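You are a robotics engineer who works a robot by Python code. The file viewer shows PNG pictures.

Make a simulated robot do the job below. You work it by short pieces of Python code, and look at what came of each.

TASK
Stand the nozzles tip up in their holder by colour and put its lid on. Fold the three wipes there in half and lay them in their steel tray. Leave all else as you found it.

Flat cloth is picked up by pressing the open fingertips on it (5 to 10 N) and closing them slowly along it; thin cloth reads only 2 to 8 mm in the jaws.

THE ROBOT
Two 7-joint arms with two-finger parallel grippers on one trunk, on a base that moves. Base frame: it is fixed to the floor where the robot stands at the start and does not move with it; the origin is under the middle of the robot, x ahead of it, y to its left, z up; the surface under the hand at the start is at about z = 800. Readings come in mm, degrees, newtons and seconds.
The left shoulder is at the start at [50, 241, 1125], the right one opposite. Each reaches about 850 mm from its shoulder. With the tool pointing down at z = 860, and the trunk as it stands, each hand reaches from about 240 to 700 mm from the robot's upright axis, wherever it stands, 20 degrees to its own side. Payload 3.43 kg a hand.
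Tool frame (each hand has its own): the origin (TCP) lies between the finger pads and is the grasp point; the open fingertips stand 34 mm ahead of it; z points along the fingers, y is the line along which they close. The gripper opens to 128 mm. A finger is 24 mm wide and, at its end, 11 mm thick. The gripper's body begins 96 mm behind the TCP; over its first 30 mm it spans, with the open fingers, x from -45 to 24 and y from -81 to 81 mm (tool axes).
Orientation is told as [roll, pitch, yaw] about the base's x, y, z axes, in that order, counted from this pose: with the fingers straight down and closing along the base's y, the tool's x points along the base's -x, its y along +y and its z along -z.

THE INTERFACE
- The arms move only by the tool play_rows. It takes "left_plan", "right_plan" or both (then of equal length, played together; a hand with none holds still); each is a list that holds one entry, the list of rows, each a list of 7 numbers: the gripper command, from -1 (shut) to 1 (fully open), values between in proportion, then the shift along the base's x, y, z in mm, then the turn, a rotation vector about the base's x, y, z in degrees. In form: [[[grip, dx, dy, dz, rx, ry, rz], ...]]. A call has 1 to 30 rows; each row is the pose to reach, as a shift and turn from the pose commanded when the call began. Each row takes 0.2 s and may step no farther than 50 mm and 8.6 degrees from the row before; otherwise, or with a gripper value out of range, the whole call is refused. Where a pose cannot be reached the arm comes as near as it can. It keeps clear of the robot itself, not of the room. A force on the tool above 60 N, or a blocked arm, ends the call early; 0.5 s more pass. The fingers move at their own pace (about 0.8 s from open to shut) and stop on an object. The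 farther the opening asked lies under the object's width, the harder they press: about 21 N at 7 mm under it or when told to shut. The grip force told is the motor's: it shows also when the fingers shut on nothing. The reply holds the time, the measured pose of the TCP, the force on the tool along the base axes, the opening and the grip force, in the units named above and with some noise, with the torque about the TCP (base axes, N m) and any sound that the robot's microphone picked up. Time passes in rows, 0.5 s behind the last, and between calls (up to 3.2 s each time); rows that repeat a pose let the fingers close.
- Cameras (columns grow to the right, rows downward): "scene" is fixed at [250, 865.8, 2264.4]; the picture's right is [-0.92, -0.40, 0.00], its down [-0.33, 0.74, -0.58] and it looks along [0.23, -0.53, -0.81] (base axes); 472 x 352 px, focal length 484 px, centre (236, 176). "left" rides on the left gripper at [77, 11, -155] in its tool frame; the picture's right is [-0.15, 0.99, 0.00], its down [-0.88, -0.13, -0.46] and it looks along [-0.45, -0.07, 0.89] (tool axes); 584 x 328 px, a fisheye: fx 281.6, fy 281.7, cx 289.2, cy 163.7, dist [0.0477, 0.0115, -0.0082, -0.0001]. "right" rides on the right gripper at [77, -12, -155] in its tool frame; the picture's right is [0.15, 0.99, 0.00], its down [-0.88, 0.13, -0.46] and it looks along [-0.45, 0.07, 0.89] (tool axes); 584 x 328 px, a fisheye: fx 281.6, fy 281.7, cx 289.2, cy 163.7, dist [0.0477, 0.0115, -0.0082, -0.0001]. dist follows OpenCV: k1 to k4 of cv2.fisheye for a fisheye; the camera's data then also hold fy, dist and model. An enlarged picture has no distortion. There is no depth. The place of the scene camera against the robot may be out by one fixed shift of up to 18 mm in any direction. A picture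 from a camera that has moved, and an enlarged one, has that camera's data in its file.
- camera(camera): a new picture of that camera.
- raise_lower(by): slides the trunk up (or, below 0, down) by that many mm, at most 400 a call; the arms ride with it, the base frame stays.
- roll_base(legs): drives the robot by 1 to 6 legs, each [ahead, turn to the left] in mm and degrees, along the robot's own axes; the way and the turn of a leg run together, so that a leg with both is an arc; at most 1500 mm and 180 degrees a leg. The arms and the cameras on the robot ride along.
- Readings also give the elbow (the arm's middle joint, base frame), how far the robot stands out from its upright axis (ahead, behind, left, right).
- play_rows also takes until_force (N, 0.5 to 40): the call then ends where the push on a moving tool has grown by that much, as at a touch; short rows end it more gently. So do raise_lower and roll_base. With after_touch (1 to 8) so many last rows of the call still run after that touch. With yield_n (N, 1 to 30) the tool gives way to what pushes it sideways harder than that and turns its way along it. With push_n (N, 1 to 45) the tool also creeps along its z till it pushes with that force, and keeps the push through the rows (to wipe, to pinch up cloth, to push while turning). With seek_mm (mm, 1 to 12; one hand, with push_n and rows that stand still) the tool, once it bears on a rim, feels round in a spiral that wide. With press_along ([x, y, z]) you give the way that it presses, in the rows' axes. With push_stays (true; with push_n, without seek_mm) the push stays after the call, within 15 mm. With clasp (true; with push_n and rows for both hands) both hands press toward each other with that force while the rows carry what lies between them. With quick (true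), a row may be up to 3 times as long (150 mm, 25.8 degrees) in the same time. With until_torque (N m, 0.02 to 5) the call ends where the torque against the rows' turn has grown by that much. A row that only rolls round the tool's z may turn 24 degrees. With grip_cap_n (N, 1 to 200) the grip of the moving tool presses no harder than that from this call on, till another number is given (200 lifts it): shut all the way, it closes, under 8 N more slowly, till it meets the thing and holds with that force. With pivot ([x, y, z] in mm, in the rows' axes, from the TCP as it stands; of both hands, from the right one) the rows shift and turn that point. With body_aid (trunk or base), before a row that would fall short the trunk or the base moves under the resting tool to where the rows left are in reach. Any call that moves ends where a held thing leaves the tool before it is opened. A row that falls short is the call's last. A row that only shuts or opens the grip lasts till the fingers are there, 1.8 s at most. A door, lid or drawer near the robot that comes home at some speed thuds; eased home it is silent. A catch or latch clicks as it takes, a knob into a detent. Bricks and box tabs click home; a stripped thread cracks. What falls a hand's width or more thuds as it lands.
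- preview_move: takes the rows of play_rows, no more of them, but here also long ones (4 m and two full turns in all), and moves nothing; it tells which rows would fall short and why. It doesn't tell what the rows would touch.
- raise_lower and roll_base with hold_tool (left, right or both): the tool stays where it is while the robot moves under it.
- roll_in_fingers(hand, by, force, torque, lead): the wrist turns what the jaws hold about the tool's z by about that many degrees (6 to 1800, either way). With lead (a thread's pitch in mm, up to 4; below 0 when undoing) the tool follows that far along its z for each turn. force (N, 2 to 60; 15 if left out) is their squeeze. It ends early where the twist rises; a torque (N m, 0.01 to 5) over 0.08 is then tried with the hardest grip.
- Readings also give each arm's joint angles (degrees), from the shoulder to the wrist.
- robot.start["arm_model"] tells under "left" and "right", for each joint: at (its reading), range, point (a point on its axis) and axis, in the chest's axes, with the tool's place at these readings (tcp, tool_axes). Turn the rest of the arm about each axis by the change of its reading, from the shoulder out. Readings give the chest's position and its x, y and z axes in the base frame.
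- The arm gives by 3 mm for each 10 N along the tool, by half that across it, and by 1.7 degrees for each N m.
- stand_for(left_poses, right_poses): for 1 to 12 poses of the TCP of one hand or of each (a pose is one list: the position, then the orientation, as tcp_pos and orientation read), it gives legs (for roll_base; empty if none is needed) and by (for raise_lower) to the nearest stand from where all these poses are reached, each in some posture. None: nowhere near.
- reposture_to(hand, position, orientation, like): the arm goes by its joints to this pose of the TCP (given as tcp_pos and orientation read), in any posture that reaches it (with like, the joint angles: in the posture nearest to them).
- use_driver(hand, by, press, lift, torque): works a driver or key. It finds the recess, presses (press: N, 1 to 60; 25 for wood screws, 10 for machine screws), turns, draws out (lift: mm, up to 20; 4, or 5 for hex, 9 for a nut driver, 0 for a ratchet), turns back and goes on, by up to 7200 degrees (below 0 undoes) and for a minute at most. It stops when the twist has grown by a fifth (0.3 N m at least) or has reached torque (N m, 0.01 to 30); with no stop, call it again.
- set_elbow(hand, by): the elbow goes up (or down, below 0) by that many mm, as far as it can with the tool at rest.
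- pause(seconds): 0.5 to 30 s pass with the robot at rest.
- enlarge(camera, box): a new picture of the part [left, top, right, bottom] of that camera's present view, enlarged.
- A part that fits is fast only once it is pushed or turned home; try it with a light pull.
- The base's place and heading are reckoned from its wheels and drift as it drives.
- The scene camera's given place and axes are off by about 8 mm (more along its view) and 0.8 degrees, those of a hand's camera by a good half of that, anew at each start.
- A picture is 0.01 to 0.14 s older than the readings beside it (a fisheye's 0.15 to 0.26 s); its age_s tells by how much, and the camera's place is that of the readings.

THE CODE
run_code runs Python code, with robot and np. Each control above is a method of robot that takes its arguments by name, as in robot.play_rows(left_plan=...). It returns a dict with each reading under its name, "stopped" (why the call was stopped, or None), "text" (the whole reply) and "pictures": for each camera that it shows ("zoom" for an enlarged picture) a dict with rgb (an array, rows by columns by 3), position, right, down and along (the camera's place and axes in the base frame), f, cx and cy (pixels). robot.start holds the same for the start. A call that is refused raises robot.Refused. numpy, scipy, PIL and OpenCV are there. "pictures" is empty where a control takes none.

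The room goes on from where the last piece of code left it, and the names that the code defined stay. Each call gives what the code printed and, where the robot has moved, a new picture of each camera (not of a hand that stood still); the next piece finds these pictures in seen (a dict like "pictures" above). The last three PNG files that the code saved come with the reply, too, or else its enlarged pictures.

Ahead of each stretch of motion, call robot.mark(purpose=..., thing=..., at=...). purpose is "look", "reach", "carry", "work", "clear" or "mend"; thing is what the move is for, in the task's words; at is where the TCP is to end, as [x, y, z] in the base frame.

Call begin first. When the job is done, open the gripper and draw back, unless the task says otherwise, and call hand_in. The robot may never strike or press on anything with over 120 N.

Request:
begin()

```text
The code runs in /workdir/runs/start0.
time_s: 0.0
left_tcp_pos: [424.1, 115.9, 997.0]
left_orientation: [0.0, 0.1, -0.1]
left_force: [0.0, 0.0, 0.0]
left_ft_torque: [0.0, 0.0, 0.0]
left_width: 128.0
left_finger_force: 0.1
left_joint angles: [108.0, 32.7, -92.4, 103.4, -73.4, 93.7, -109.3]
left_elbow: [308.0, 392.0, 1208.0]
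right_tcp_pos: [462.6, -210.7, 1012.5]
right_orientation: [0.0, 0.0, -0.1]
right_force: [0.0, 0.0, 0.0]
right_ft_torque: [0.0, 0.0, 0.0]
right_width: 128.0
right_finger_force: 0.0
right_joint angles: [110.7, 43.7, -95.5, 97.7, -73.9, 96.7, -125.7]
right_elbow: [273.0, -441.0, 1208.0]
trunk travel left (down, up): [-296.0, 105.0]
robot x, y, heading: [1.5, 0.2, 0.0]
stands out: [510.0, 280.0, 450.0, 500.0]
chest position: [0.0, -0.0, 1125.2]
chest axes: [[1.0, 0.0, 0.0], [0.0, 1.0, 0.0], [0.0, 0.0, 1.0]]
at 0 s; pictures: scene, right, left
```

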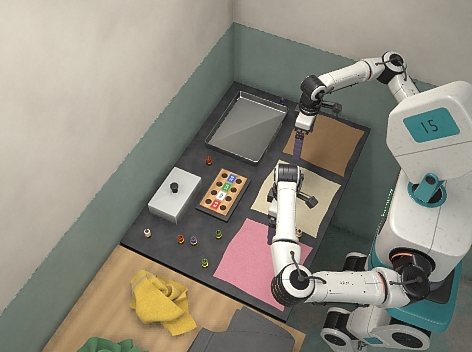

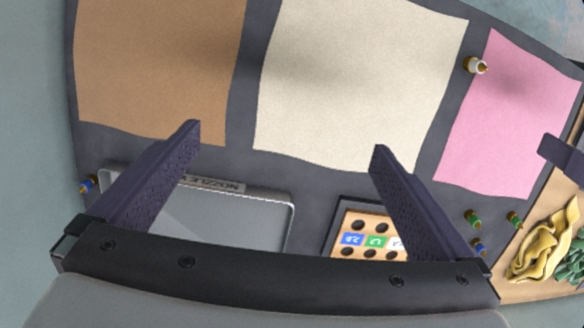

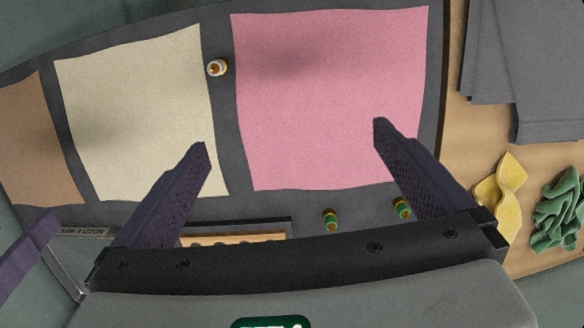

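```python
import numpy as np, cv2
from PIL import Image
print(robot.start.keys())
for k,v in robot.start['pictures'].items():
    print(k,{a:(b if a!='rgb' else b.shape) for a,b in v.items()})
print(robot.start['arm_model'])
z1=robot.enlarge(camera='scene',box=[130,140,270,280])
z2=robot.enlarge(camera='scene',box=[190,70,330,190])
z3=robot.enlarge(camera='scene',box=[100,60,400,330])
for z in (z1,z2,z3):
    print({a:(b if a!='rgb' else b.shape) for a,b in z['pictures']['zoom'].items()})
```

```text
dict_keys(['stopped', 'text', 'time_s', 'left_tcp_pos', 'left_orientation', 'left_force', 'left_ft_torque', 'left_width', 'left_finger_force', 'left_joint angles', 'left_elbow', 'right_tcp_pos', 'right_orientation', 'right_force', 'right_ft_torque', 'right_width', 'right_finger_force', 'right_joint angles', 'right_elbow', 'trunk travel left (down, up)', 'robot x, y, heading', 'stands out', 'chest position', 'chest axes', 'pictures', 'arm_model'])
scene {'position': array([ 250. ,  865.8, 2264.4]), 'right': array([-0.9165, -0.3999,  0.    ]), 'down': array([-0.325 ,  0.7447, -0.5829]), 'along': array([ 0.2331, -0.5343, -0.8125]), 'f': 483.6, 'cx': 236.0, 'cy': 176.0, 'age_s': 0.09, 'rgb': (352, 472, 3)}
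right {'position': array([ 383.9, -221.9, 1168.2]), 'right': array([-1.467e-01,  9.892e-01,  5.000e-04]), 'down': array([0.8809, 0.1304, 0.455 ]), 'along': array([ 0.4499,  0.0672, -0.8905]), 'f': 281.6, 'cx': 289.2, 'cy': 163.7, 'fy': 281.7, 'dist': array([ 0.0477,  0.0115, -0.0082, -0.0001]), 'model': 'fisheye', 'age_s': 0.199, 'rgb': (328, 584, 3)}
left {'position': array([ 347.8,  127.5, 1153.5]), 'right': array([ 1.479e-01,  9.890e-01, -4.000e-04]), 'down': array([ 0.8817, -0.1317,  0.4529]), 'along': array([ 0.4479, -0.0673, -0.8915]), 'f': 281.6, 'cx': 289.2, 'cy': 163.7, 'fy': 281.7, 'dist': array([ 0.0477,  0.0115, -0.0082, -0.0001]), 'model': 'fisheye', 'age_s': 0.208, 'rgb': (328, 584, 3)}
{'left': {'at': [108.04, 32.74, -92.45, 103.4, -73.43, 93.68, -109.28], 'range': [[-66.0, 170.0], [-23.0, 147.0], [-147.0, 147.0], [2.0, 144.0], [-164.0, 164.0], [-115.0, 115.0], [-172.0, 172.0]], 'point': [[50.0, 176.8, 0.0], [50.0, 241.2, 0.0], [124.4, 291.4, 24.2], [308.5, 392.0, 83.3], [357.9, 308.1, 95.0], [424.6, 115.8, 107.8], [424.5, 115.8, 52.8]], 'axis': [[0.0, -1.0, 0.0], [-0.3097, 0.0, 0.9508], [-0.7998, -0.5408, -0.2605], [0.2874, 0.0359, -0.9571], [-0.3272, 0.9428, -0.0629], [0.9448, 0.3278, -0.0019], [0.0023, -0.0006, 1.0]], 'slides': [False, False, False, False, False, False, False], 'tcp': [424.1, 115.9, -128.2], 'tool_axes': [[-1.0, 0.0026, 0.0023], [0.0026, 1.0, 0.0006], [-0.0023, 0.0006, -1.0]]}, 'right': {'at': [110.74, 43.66, -95.53, 97.66, -73.94, 96.73, -125.71], 'range': [[-66.0, 170.0], [-23.0, 147.0], [-147.0, 147.0], [2.0, 144.0], [-164.0, 164.0], [-115.0, 115.0], [-172.0, 172.0]], 'point': [[50.0, -176.7, 0.0], [50.0, -241.1, 0.0], [112.9, -305.4, 23.8], [273.3, -440.8, 82.5], [344.2, -375.2, 99.3], [462.7, -210.8, 123.3], [462.7, -210.8, 68.3]],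 'axis': [[0.0, -1.0, 0.0], [0.3541, 0.0, -0.9352], [0.6766, -0.6904, 0.2562], [-0.2903, 0.0697, 0.9544], [0.5806, 0.8057, 0.1177], [-0.8113, 0.5846, 0.0005], [-0.0001, 0.0007, -1.0]], 'slides': [False, False, False, False, False, False, False], 'tcp': [462.6, -210.7, -112.7], 'tool_axes': [[-1.0, 0.001, 0.0001], [0.001, 1.0, 0.0007], [-0.0001, 0.0007, -1.0]]}}
{'position': array([ 250. ,  865.8, 2264.4]), 'right': array([-0.9165, -0.3999,  0.    ]), 'down': array([-0.325 ,  0.7447, -0.5829]), 'along': array([ 0.2331, -0.5343, -0.8125]), 'f': 1215.8, 'cx': 326.5, 'cy': 90.5, 'age_s': 0.09, 'rgb': (352, 472, 3)}
{'position': array([ 250. ,  865.8, 2264.4]), 'right': array([-0.9165, -0.3999,  0.    ]), 'down': array([-0.325 ,  0.7447, -0.5829]), 'along': array([ 0.2331, -0.5343, -0.8125]), 'f': 1418.4, 'cx': 165.6, 'cy': 310.9, 'age_s': 0.09, 'rgb': (352, 472, 3)}
{'position': array([ 250. ,  865.8, 2264.4]), 'right': array([-0.9165, -0.3999,  0.    ]), 'down': array([-0.325 ,  0.7447, -0.5829]), 'along': array([ 0.2331, -0.5343, -0.8125]), 'f': 630.4, 'cx': 217.7, 'cy': 151.2, 'age_s': 0.09, 'rgb': (352, 472, 3)}
at 0 s; pictures: 002_zoom.png, 003_zoom.png, 004_zoom.png
```

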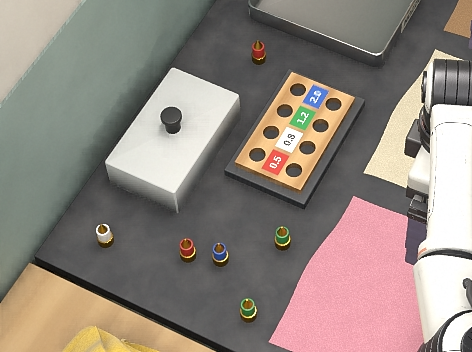

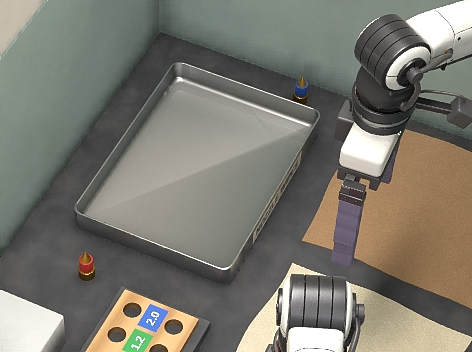

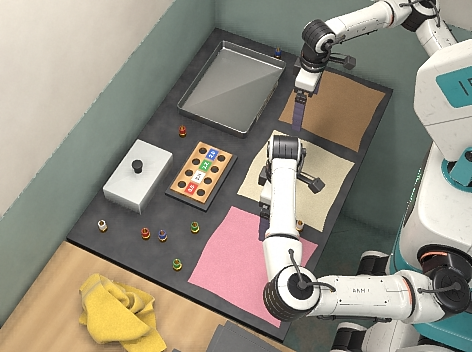

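```python
def up(z,name,s=2):
    p=z['pictures']['zoom']
    im=cv2.resize(p['rgb'],None,fx=s,fy=s,interpolation=cv2.INTER_CUBIC)
    Image.fromarray(im).save(name)
    return p
Z={}
Z['h']=up(robot.enlarge(camera='scene',box=[186,162,262,222]),'a.png')
Z['n']=up(robot.enlarge(camera='scene',box=[155,215,235,275]),'b.png')
Z['l']=up(robot.enlarge(camera='scene',box=[135,160,215,245]),'c.png')
```

```text
at 0 s; pictures: a.png, b.png, c.png
```

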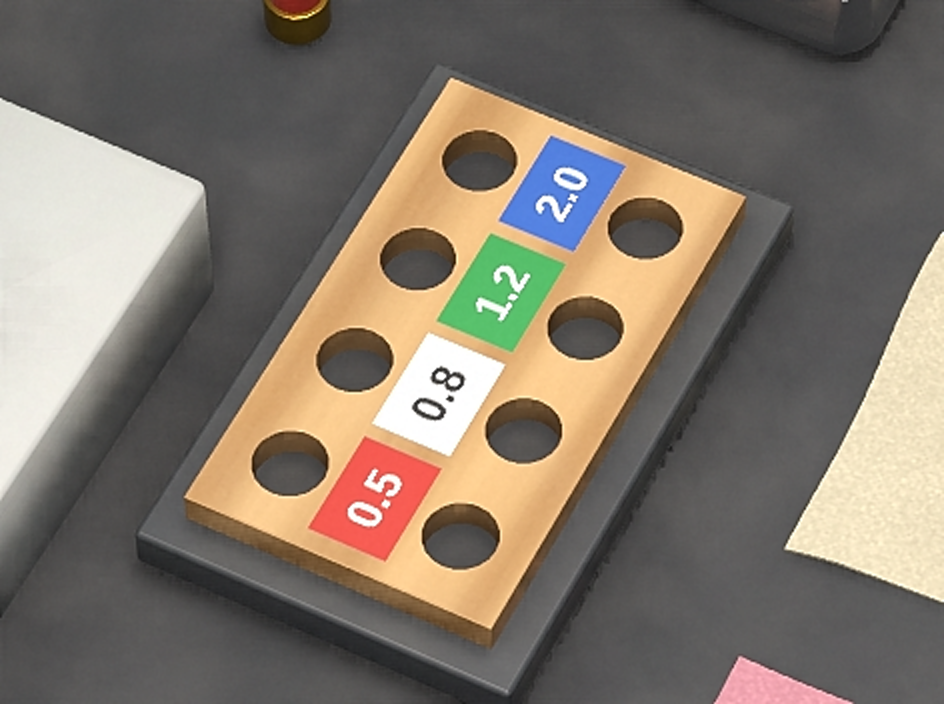

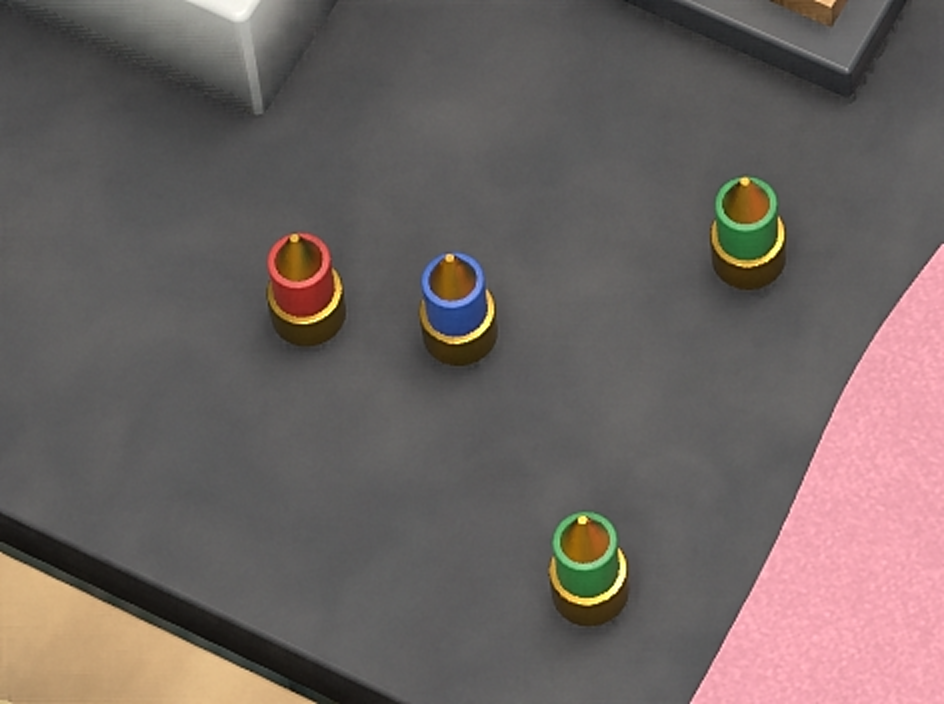

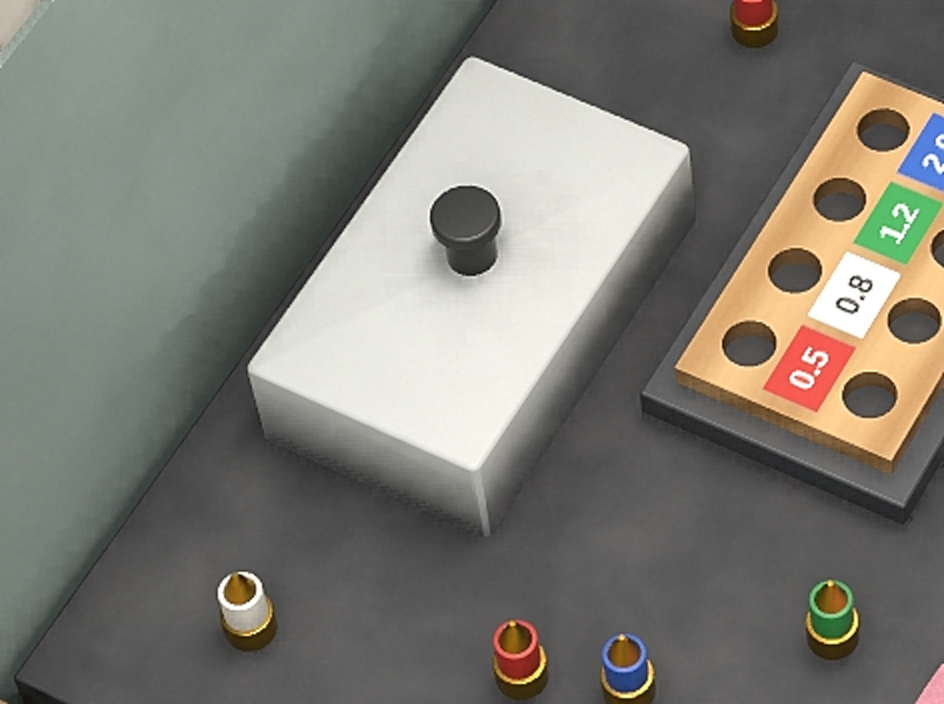

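```python
Z['lw']=up(robot.enlarge(camera='left',box=[175,40,265,100]),'a.png')
Z['rt']=up(robot.enlarge(camera='right',box=[60,140,300,270]),'b.png')
Z['rh']=up(robot.enlarge(camera='right',box=[310,170,540,290]),'c.png')
for k in ['lw','rt','rh']:
    print({a:(b if a!='rgb' else b.shape) for a,b in Z[k].items()})
```

```text
{'position': array([ 347.8,  127.5, 1153.5]), 'right': array([ 1.479e-01,  9.890e-01, -4.000e-04]), 'down': array([ 0.8817, -0.1317,  0.4529]), 'along': array([ 0.4479, -0.0673, -0.8915]), 'f': 1603.9, 'cx': 724.3, 'cy': 868.6, 'age_s': 0.208, 'rgb': (584, 584, 3)}
{'position': array([ 383.9, -221.9, 1168.2]), 'right': array([-1.467e-01,  9.892e-01,  5.000e-04]), 'down': array([0.8809, 0.1304, 0.455 ]), 'along': array([ 0.4499,  0.0672, -0.8905]), 'f': 529.9, 'cx': 562.5, 'cy': 188.9, 'age_s': 0.199, 'rgb': (584, 584, 3)}
{'position': array([ 383.9, -221.9, 1168.2]), 'right': array([-1.467e-01,  9.892e-01,  5.000e-04]), 'down': array([0.8809, 0.1304, 0.455 ]), 'along': array([ 0.4499,  0.0672, -0.8905]), 'f': 494.0, 'cx': -36.8, 'cy': 130.1, 'age_s': 0.199, 'rgb': (584, 584, 3)}
at 0 s; pictures: a.png, b.png, c.png
```

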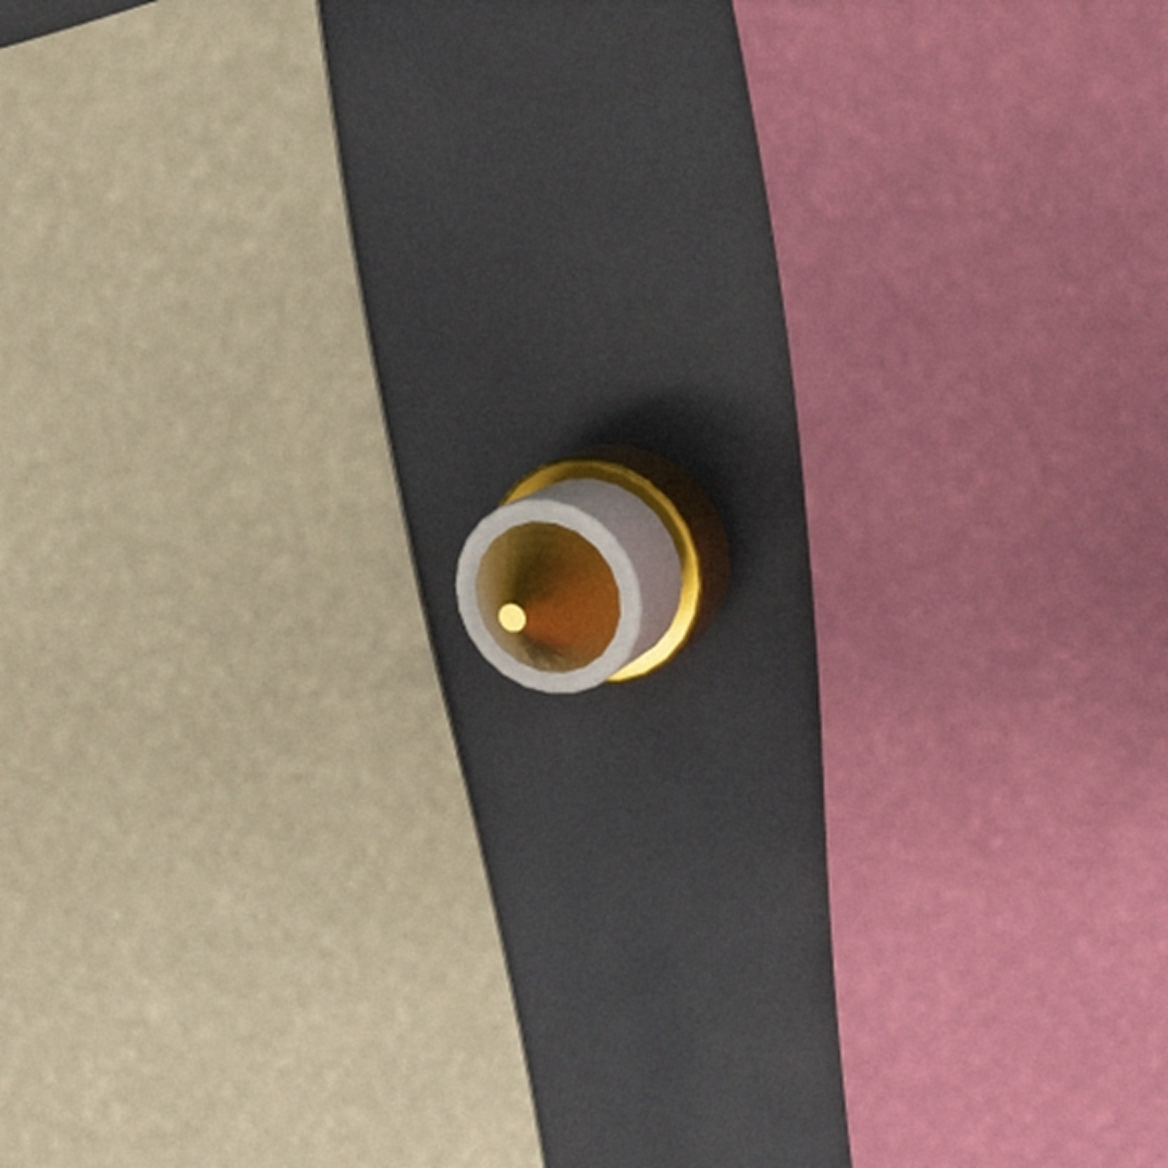

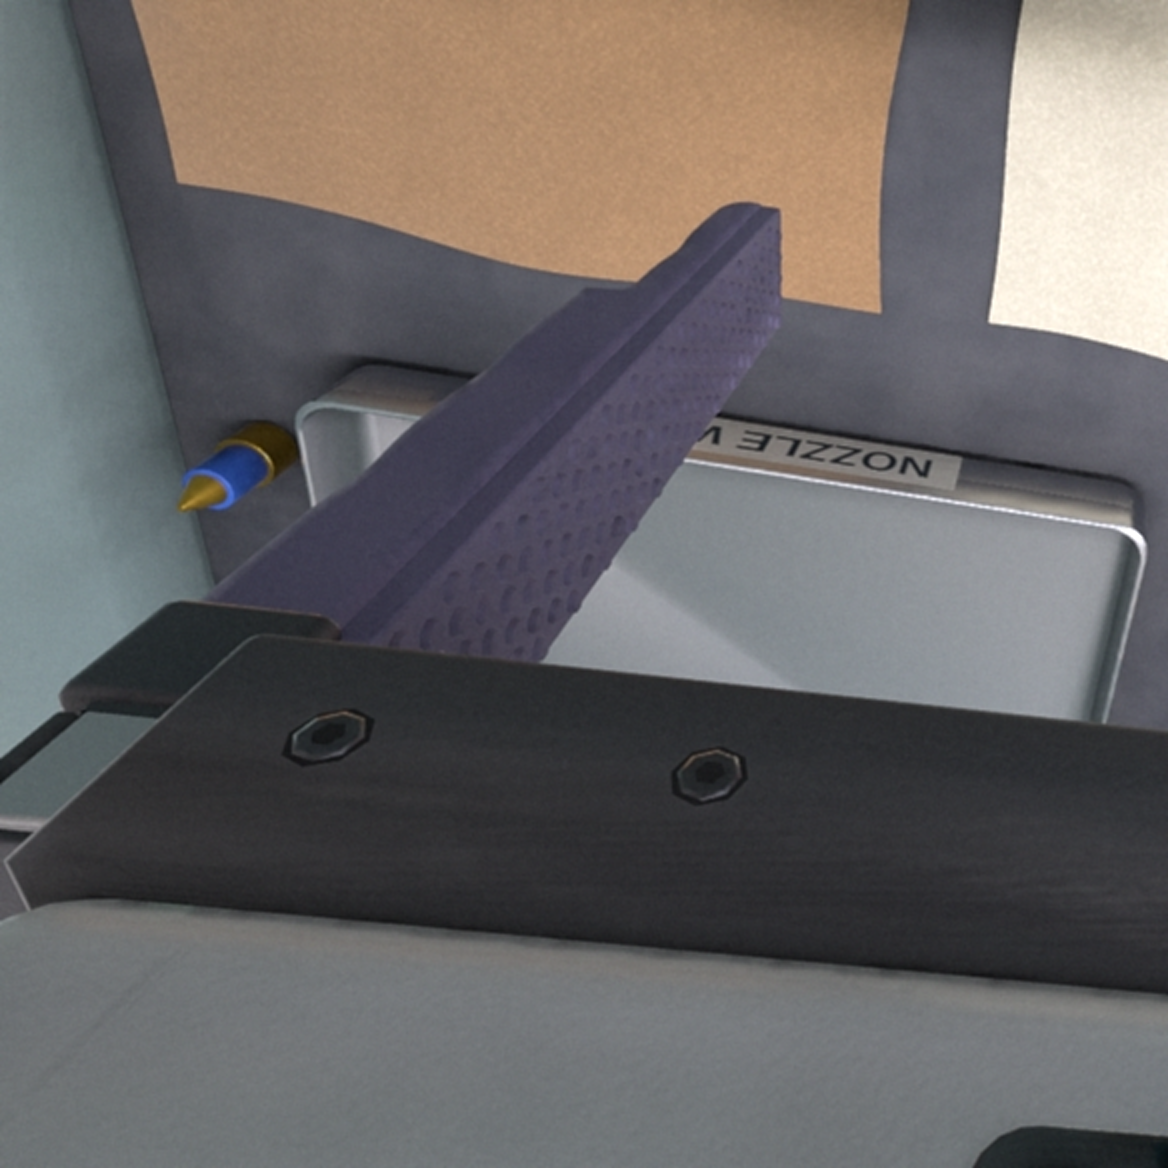

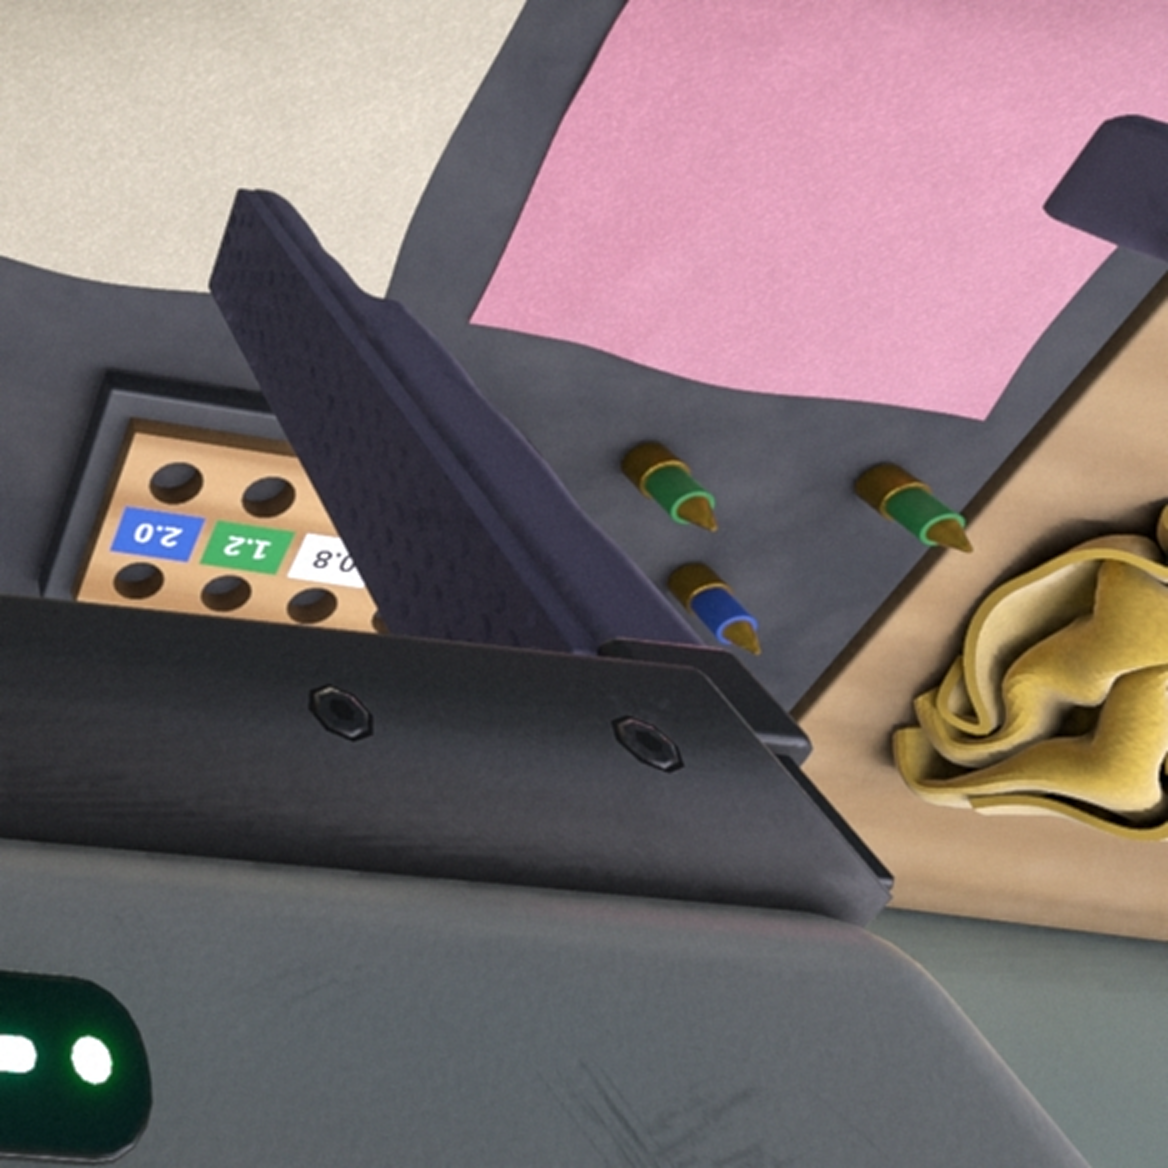

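```python
def ray(p,u,v):
    if p.get('model')=='fisheye':
        K=np.array([[p['f'],0,p['cx']],[0,p['fy'],p['cy']],[0,0,1.]])
        xy=cv2.fisheye.undistortPoints(np.array([[[u,v]]],float),K,np.array(p['dist'],float))[0,0]
    else:
        xy=np.array([(u-p['cx'])/p['f'],(v-p['cy'])/p['f']])
    d=p['right']*xy[0]+p['down']*xy[1]+p['along']
    return np.array(p['position'],float),d/np.linalg.norm(d)
def hit(p,u,v,z):
    o,d=ray(p,u,v); return o+d*(z-o[2])/d[2]
def proj(p,P):
    P=np.atleast_2d(np.array(P,float))-p['position']
    x=P@p['right'];y=P@p['down'];zz=P@p['along']
    if p.get('model')=='fisheye':
        r=np.hypot(x,y);th=np.arctan2(r,zz);k=p['dist']
        td=th*(1+k[0]*th**2+k[1]*th**4+k[2]*th**6+k[3]*th**8)
        s=td/np.maximum(r,1e-9)
        return np.stack([p['cx']+p['f']*x*s,p['cy']+p['fy']*y*s],1)
    return np.stack([p['cx']+p['f']*x/zz,p['cy']+p['f']*y/zz],1)
def tri(rays):
    A=np.zeros((3,3));b=np.zeros(3)
    for o,d in rays:
        M=np.eye(3)-np.outer(d,d);A+=M;b+=M@o
    X=np.linalg.solve(A,b)
    return X,[np.linalg.norm((np.eye(3)-np.outer(d,d))@(X-o)) for o,d in rays]
def ortho(p,z,x0,x1,y0,y1,s=1.0,grid=50,name=None):
    # picture: up = +x, left = +y
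    xs=x1-(np.arange(int((x1-x0)*s))+.5)/s; ys=y1-(np.arange(int((y1-y0)*s))+.5)/s
    X,Y=np.meshgrid(xs,ys,indexing='ij')
    P=np.stack([X.ravel(),Y.ravel(),np.full(X.size,z)],1)
    uv=proj(p,P)-0.5*0
    im=cv2.remap(p['rgb'],uv[:,0].reshape(X.shape).astype(np.float32),uv[:,1].reshape(X.shape).astype(np.float32),cv2.INTER_CUBIC)
    if grid:
        im=im.copy()
        ov=im.copy()
        for x in np.arange(np.ceil(x0/grid)*grid,x1,grid):
            r=int(round((x1-x)*s-.5));cv2.line(ov,(0,r),(im.shape[1],r),(0,255,255),1)
        for y in np.arange(np.ceil(y0/grid)*grid,y1,grid):
            c=int(round((y1-y)*s-.5));cv2.line(ov,(c,0),(c,im.shape[0]),(0,255,255),1)
        im=cv2.addWeighted(im,.72,ov,.28,0)
        for x in np.arange(np.ceil(x0/grid)*grid,x1,grid):
            r=int(round((x1-x)*s-.5));cv2.putText(im,str(int(x)),(2,r-2),0,.4,(255,255,0),1)
        for y in np.arange(np.ceil(y0/grid)*grid,y1,grid):
            c=int(round((y1-y)*s-.5));cv2.putText(im,str(int(y)),(c+2,12),0,.4,(255,255,0),1)
    if name: Image.fromarray(im).save(name)
    return im
def mosaic(z,x0,x1,y0,y1,s=1.0,grid=50,name=None,tile=220):
    # sharp top view from enlarged scene pictures
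    out=None
    xs=x1-(np.arange(int((x1-x0)*s))+.5)/s; ys=y1-(np.arange(int((y1-y0)*s))+.5)/s
    X,Y=np.meshgrid(xs,ys,indexing='ij')
    out=np.zeros(X.shape+(3,),np.uint8)
    sc=robot.start['pictures']['scene']
    for xa in np.arange(x0,x1,tile):
        for ya in np.arange(y0,y1,tile):
            c=proj(sc,[[a,b,z] for a in (xa,xa+tile) for b in (ya,ya+tile)])
            box=[max(0,int(c[:,0].min()-2)),max(0,int(c[:,1].min()-2)),min(472,int(c[:,0].max()+3)),min(352,int(c[:,1].max()+3))]
            if box[2]-box[0]<10 or box[3]-box[1]<10: continue
            p=robot.enlarge(camera='scene',box=box)['pictures']['zoom']
            im=ortho(p,z,x0,x1,y0,y1,s,0)
            m=(X>=xa)&(X<xa+tile)&(Y>=ya)&(Y<ya+tile)
            out[m]=im[m]
    im=out
    if grid:
        ov=im.copy()
        for x in np.arange(np.ceil(x0/grid)*grid,x1,grid):
            r=int(round((x1-x)*s-.5));cv2.line(ov,(0,r),(im.shape[1],r),(0,255,255),1)
        for y in np.arange(np.ceil(y0/grid)*grid,y1,grid):
            c=int(round((y1-y)*s-.5));cv2.line(ov,(c,0),(c,im.shape[0]),(0,255,255),1)
        im=cv2.addWeighted(im,.72,ov,.28,0)
        for x in np.arange(np.ceil(x0/grid)*grid,x1,grid):
            r=int(round((x1-x)*s-.5));cv2.putText(im,str(int(x)),(2,r-2),0,.4,(255,255,0),1)
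        for y in np.arange(np.ceil(y0/grid)*grid,y1,grid):
            c=int(round((y1-y)*s-.5));cv2.putText(im,str(int(y)),(c+2,12),0,.4,(255,255,0),1)
    if name: Image.fromarray(im).save(name)
    return im
S0=robot.start['pictures']
mosaic(800,200,1000,-700,500,1.1,name='a.png',tile=300)
ortho(S0['left'],800,200,1000,-700,500,1.1,name='b.png')
ortho(S0['right'],800,200,1000,-700,500,1.1,name='c.png');
```

```text
at 0 s; pictures: a.png, b.png, c.png
```

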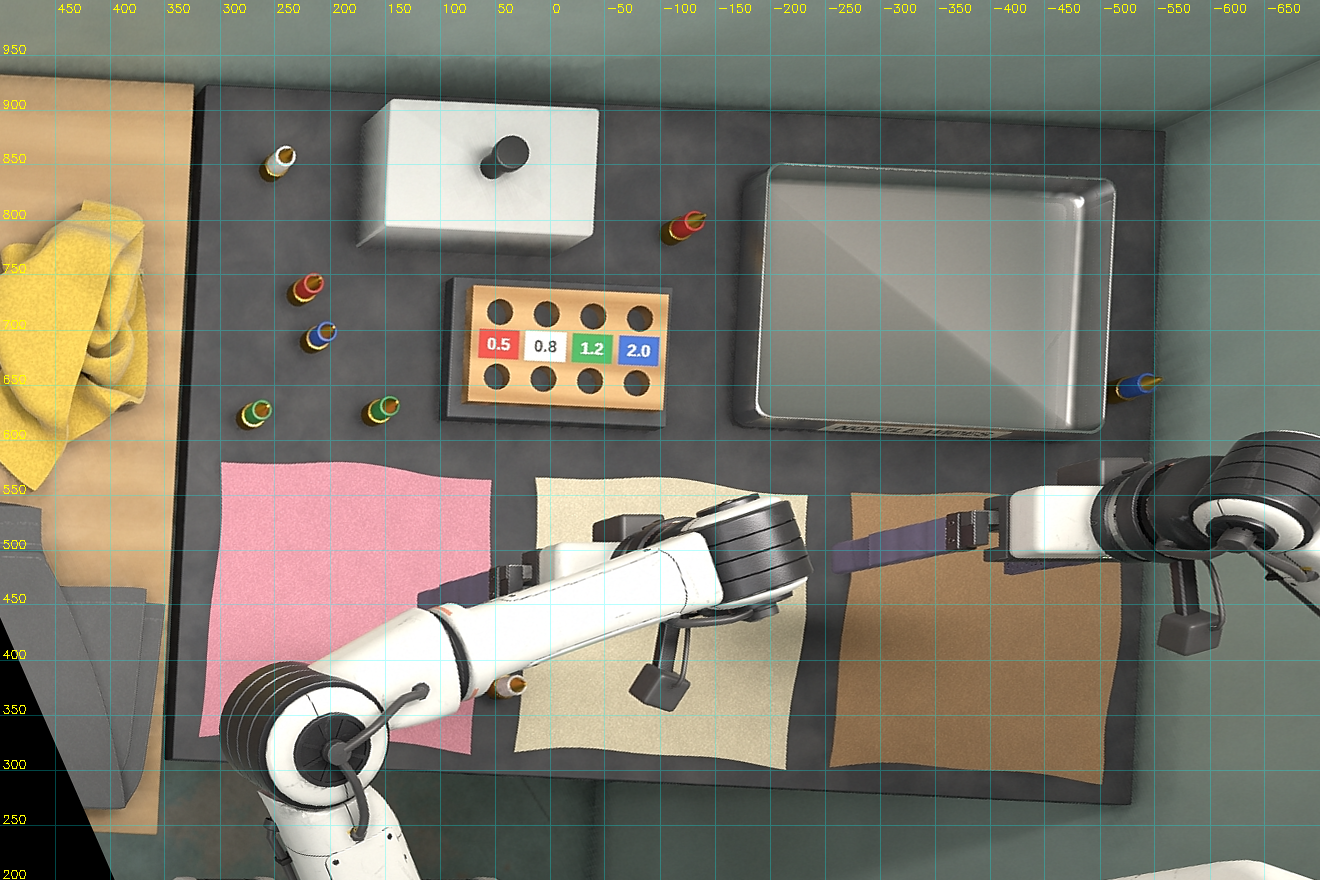

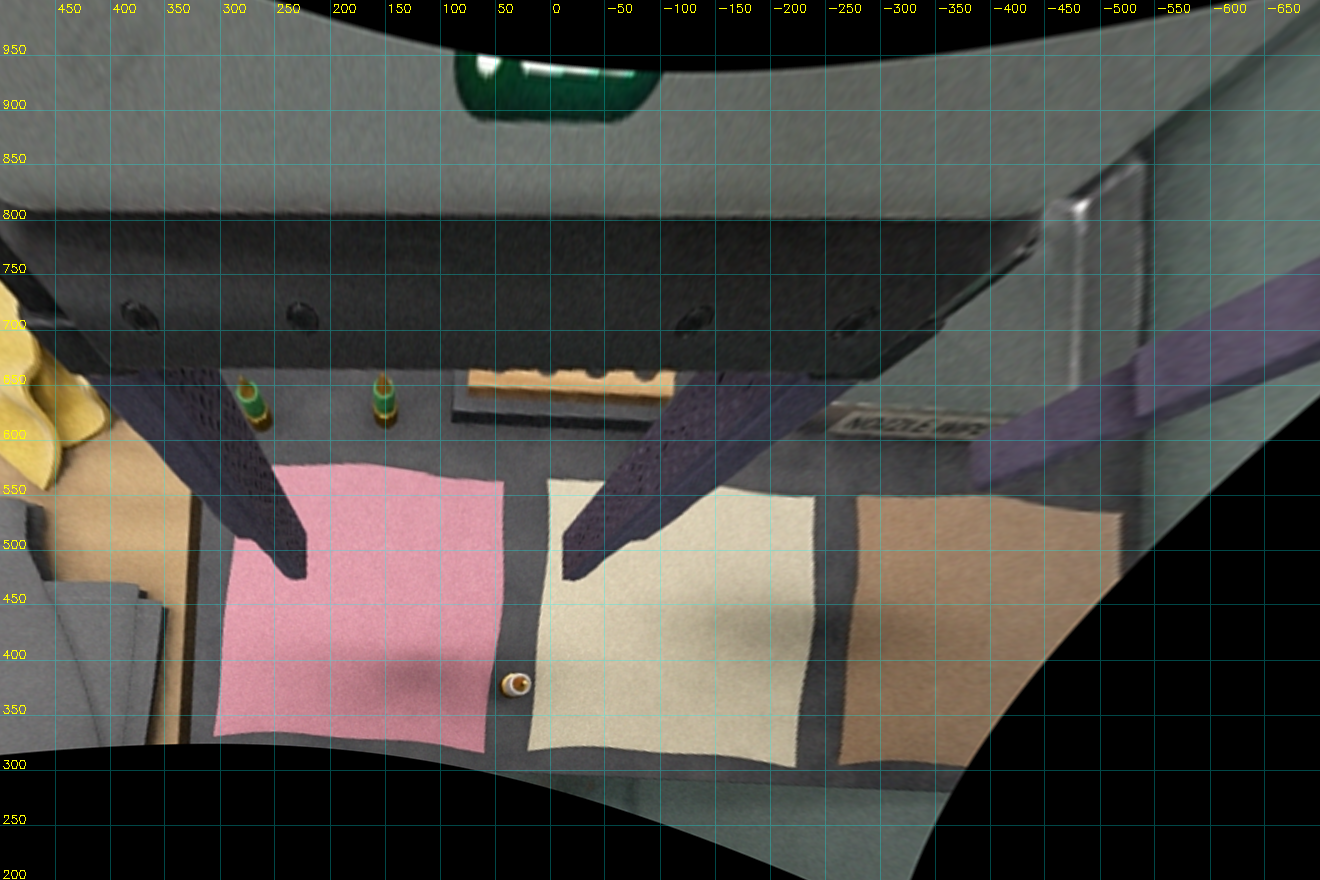

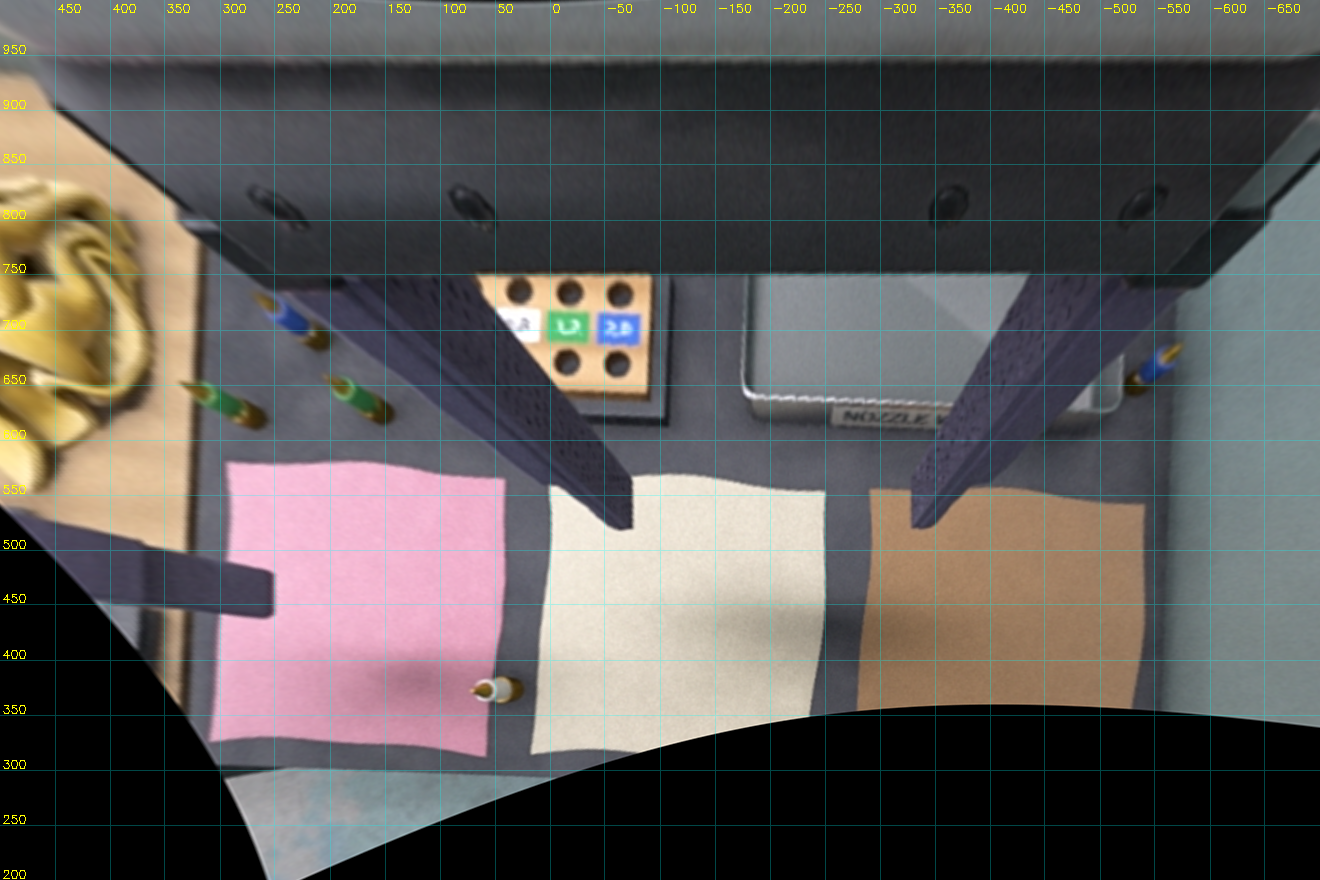

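```python
Z['a']=up(robot.enlarge(camera='scene',box=[280,180,472,352]),'a.png')
Z['b']=up(robot.enlarge(camera='scene',box=[300,40,472,230]),'b.png')
Z['c']=up(robot.enlarge(camera='scene',box=[255,70,315,120]),'c.png')
r=robot.preview_move(left_plan=[[[1,200,40,-120,0,0,0],[1,280,40,-120,0,0,0],[1,420,120,-120,0,0,0]]])
print(r)
r=robot.stand_for(left_poses=[[845,240,860,0,0,0],[835,60,900,0,0,0],[650,40,870,0,0,0]])
print(r)
r=robot.stand_for(left_poses=[[845,240,860,0,-30,0],[835,60,900,0,-30,0],[650,40,870,0,-30,0]])
print(r)
```

```text
{'stopped': None, 'text': 'left hand would fall short: row 2, 3 (row 2: the arm is stretched; short by 49.0 mm and 0.0 degrees; no clear posture reaches the last pose from here; it does with the base 300.0 mm ahead and 0.0 to the left; with body_aid the robot looks for a place from which the rows are in reach)', 'left hand would fall short': 'row 2, 3 (row 2: the arm is stretched; short by 49.0 mm and 0.0 degrees; no clear posture reaches the last pose from here; it does with the base 300.0 mm ahead and 0.0 to the left; with body_aid the robot looks for a place from which the rows are in reach)', 'pictures': {}}
{'stopped': None, 'text': 'legs: [[0.0, 45.0], [106.1, 0.0], [0.0, -105.0]]\nby: 0.0', 'legs': [[0.0, 45.0], [106.1, 0.0], [0.0, -105.0]], 'by': 0.0, 'pictures': {}}
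{'stopped': None, 'text': 'legs: [[75.0, 0.0], [0.0, -30.0]]\nby: 0.0', 'legs': [[75.0, 0.0], [0.0, -30.0]], 'by': 0.0, 'pictures': {}}
at 0 s; pictures: scene, a.png, b.png, c.png
```

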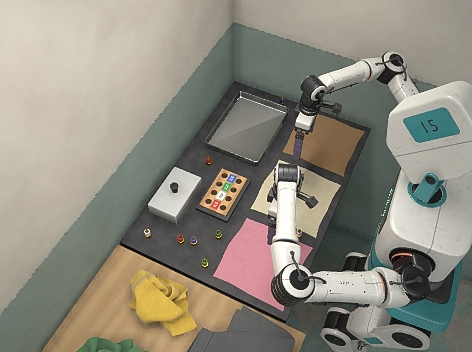

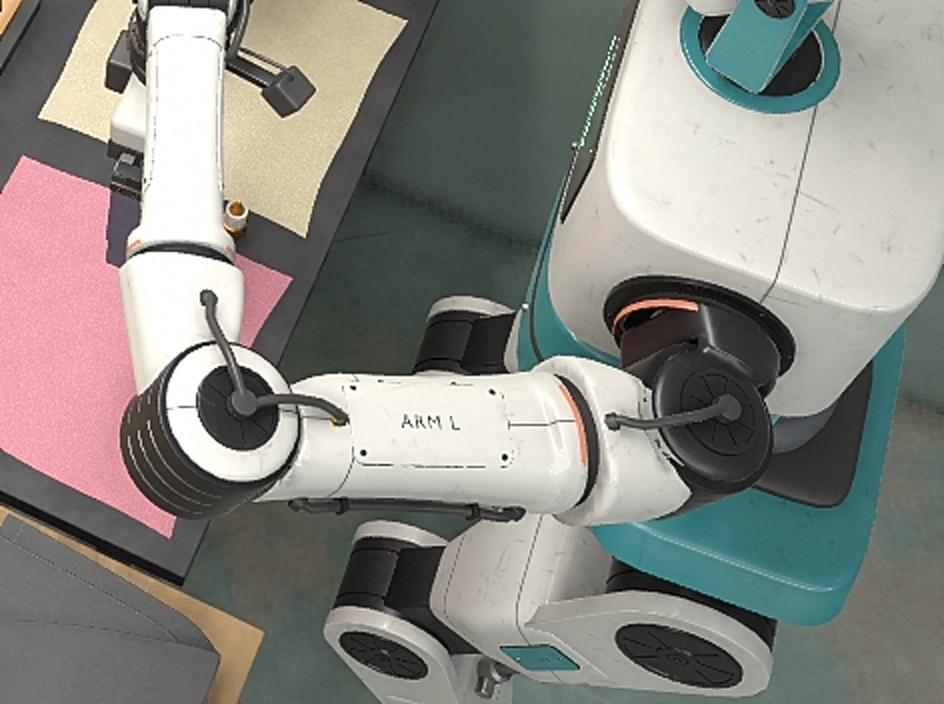

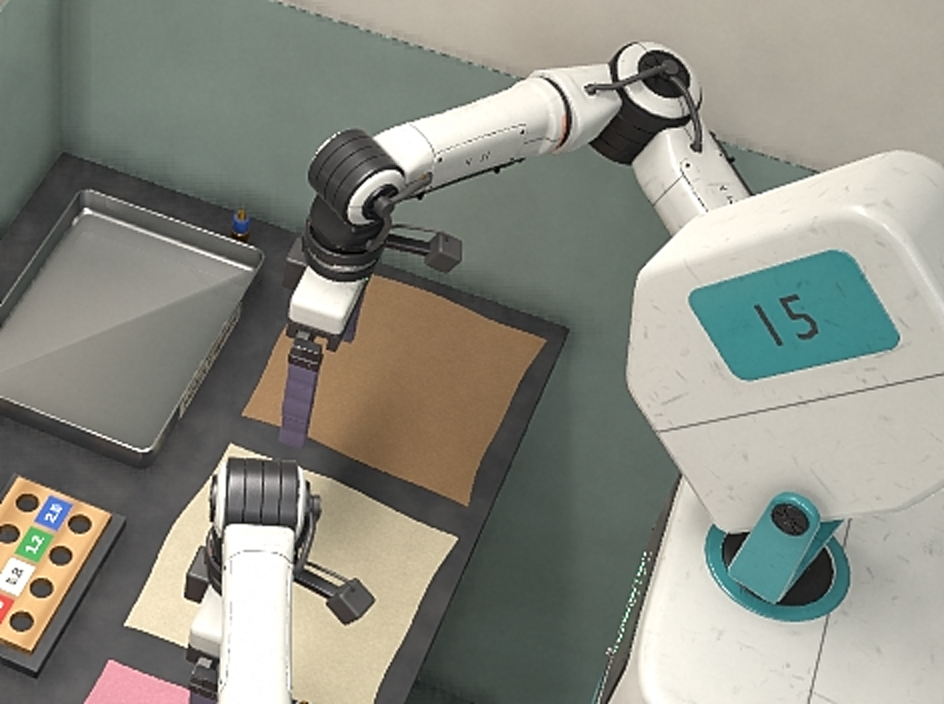

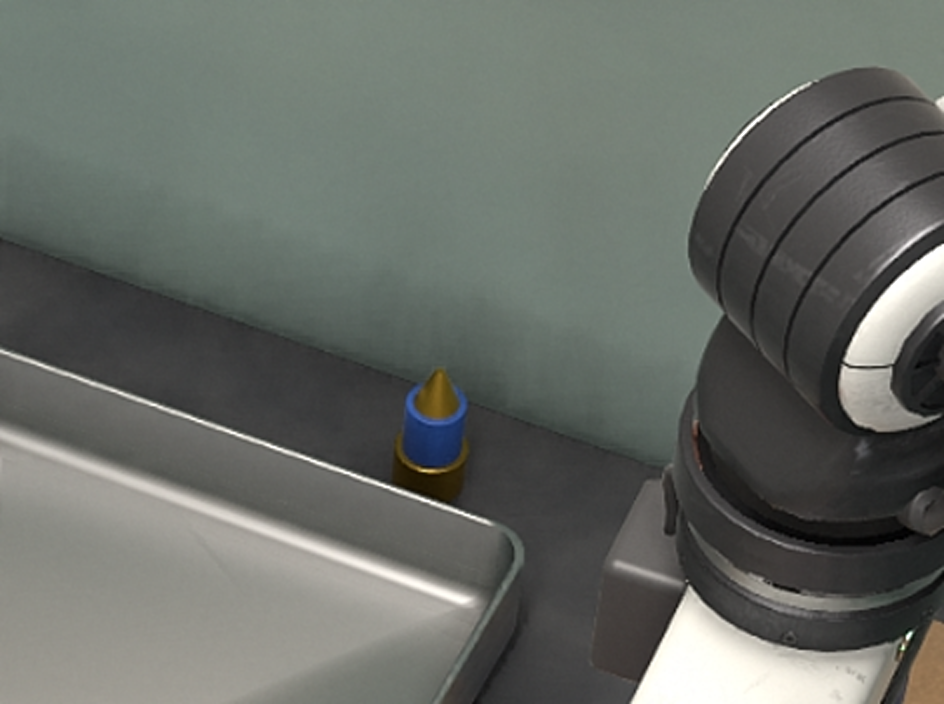

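```python
from scipy.spatial.transform import Rotation as Rot
from scipy.optimize import least_squares
R0=np.diag([-1.,1.,-1.])
def R_of(o): return Rot.from_euler('xyz',o,degrees=True).as_matrix()@R0
def o_of(R): return Rot.from_matrix(R@R0.T).as_euler('xyz',degrees=True)
AM=robot.start['arm_model']
def fk(h,q):
    m=AM[h];R=np.eye(3);t=np.zeros(3);pts=[]
    for i in range(7):
        a=np.array(m['axis'][i]);a=a/np.linalg.norm(a);p=np.array(m['point'][i])
        pts.append(R@p+t)
        Ri=Rot.from_rotvec(a*np.radians(q[i]-m['at'][i])).as_matrix()
        t=R@(p-Ri@p)+t;R=R@Ri
    return R@np.array(m['tcp'])+t,R@np.array(m['tool_axes']).T,np.array(pts)
for h in ('left','right'):
    p,R,pts=fk(h,AM[h]['at']);print(p,o_of(R))
    best=0
    for e in np.arange(2,60,4):
        q=list(AM[h]['at']);q[3]=e;pts=fk(h,q)[2];print(e,round(np.linalg.norm(pts[5]-pts[1]),1),end='; ')
    print()
for pit in (0,-10,-20,-30,-40):
    try:
        r=robot.stand_for(left_poses=[[845,243,850,0,pit,0],[835,58,900,0,pit,0]],right_poses=[[787,-123,850,0,pit,0],[720,-345,850,0,0,0]])
        print(pit,r['text'])
    except Exception as e: print(pit,e)
sc=S0['scene']
pa=Z['a']
for nm,(u,v) in dict(kneeL=(330,640),kneeR=(435,300),chestfront=(562,220),chestfront2=(630,20),hip=(515,340)).items():
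    print(nm,[hit(pa,u/2,v/2,z).round() for z in (300,450,600,800,1000,1200)])
```

```text
[ 424.1  115.9 -128.2] [ 0.03420603  0.13182428 -0.14892913]
2 610.6; 6 611.2; 10 611.1; 14 610.3; 18 608.7; 22 606.4; 26 603.3; 30 599.5; 34 595.0; 38 589.7; 42 583.8; 46 577.1; 50 569.7; 54 561.6; 58 552.9; 
[ 462.6 -210.7 -112.7] [ 0.04010415  0.00574963 -0.05729374]
2 610.7; 6 611.4; 10 611.3; 14 610.5; 18 608.9; 22 606.6; 26 603.5; 30 599.7; 34 595.2; 38 589.9; 42 583.9; 46 577.3; 50 569.9; 54 561.8; 58 553.0; 
0 legs: None
by: None
-10 legs: None
by: None
-20 legs: [[0.0, -26.6], [167.7, 0.0], [0.0, 26.6]]
by: 0.0
-30 legs: [[150.0, 0.0]]
by: 0.0
-40 legs: [[0.0, -26.6], [167.7, 0.0], [0.0, 26.6]]
by: 0.0
kneeL [array([176., 166., 300.]), array([182., 219., 450.]), array([188., 273., 600.]), array([195., 344., 800.]), array([ 203.,  415., 1000.]), array([ 210.,  486., 1200.])]
kneeR [array([ 184., -235.,  300.]), array([ 189., -151.,  450.]), array([194., -67., 600.]), array([201.,  45., 800.]), array([ 207.,  157., 1000.]), array([ 214.,  269., 1200.])]
chestfront [array([  80., -389.,  300.]), array([  93., -293.,  450.]), array([ 106., -197.,  600.]), array([124., -69., 800.]), array([ 141.,   58., 1000.]), array([ 158.,  186., 1200.])]
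chestfront2 [array([  72., -691.,  300.]), array([  85., -572.,  450.]), array([  99., -453.,  600.]), array([ 117., -295.,  800.]), array([ 135., -136., 1000.]), array([ 153.,   22., 1200.])]
hip [array([  91., -223.,  300.]), array([ 103., -140.,  450.]), array([116., -57., 600.]), array([132.,  54., 800.]), array([ 148.,  165., 1000.]), array([ 164.,  276., 1200.])]
at 0 s; pictures: scene
```

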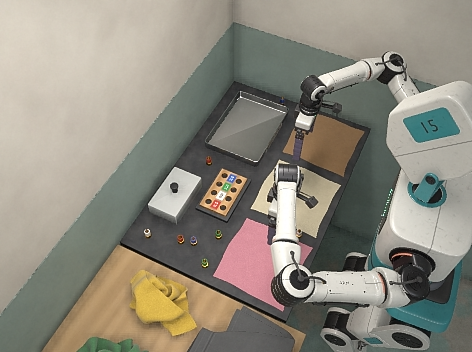

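```python
def zoom(cam,u,v,half):
    W,H=(472,352) if cam=='scene' else (584,328)
    hv=half*352/472 if cam=='scene' else half
    box=[int(max(0,u-half)),int(max(0,v-hv)),int(min(W,u+half)),int(min(H,v+hv))]
    return robot.enlarge(camera=cam,box=box)['pictures']['zoom']
def zoomP(cam,P,half,base=None):
    base=base or CUR[cam]
    u,v=proj(base,P)[0]; return zoom(cam,u,v,half)
def mark_im(p,pts,col=(255,0,0)):
    im=p['rgb'].copy()
    for u,v in proj(p,pts):
        cv2.drawMarker(im,(int(round(u)),int(round(v))),col,cv2.MARKER_CROSS,10,1)
    return im
CUR=dict(S0)
st=robot.start
FT={}
ims=[]
for h in ('left','right'):
    T=np.array(st[h+'_tcp_pos']);R=R_of(st[h+'_orientation'])
    row=[]
    for sgn in (-1,1):
        pts=[T+R@np.array([x,sgn*64,34]) for x in (12,-12)]
        p=zoomP(h,np.mean(pts,0),35);FT[h,sgn]=p
        print(h,sgn,proj(p,pts).round(1),p['f'])
        row.append(mark_im(p,pts))
    ims.append(np.hstack(row))
Image.fromarray(ims[0]).save('a.png');Image.fromarray(ims[1]).save('b.png')
```

```text
left -1 [[276.9 187.5]
 [346.3 408.6]] 2135.9
left 1 [[277.2 186.3]
 [278.3 421.5]] 2091.4
right -1 [[311.2 183.8]
 [309.8 417.2]] 2088.1
right 1 [[318.8 184.8]
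 [249.1 405.3]] 2146.4
at 0 s; pictures: a.png, b.png
```

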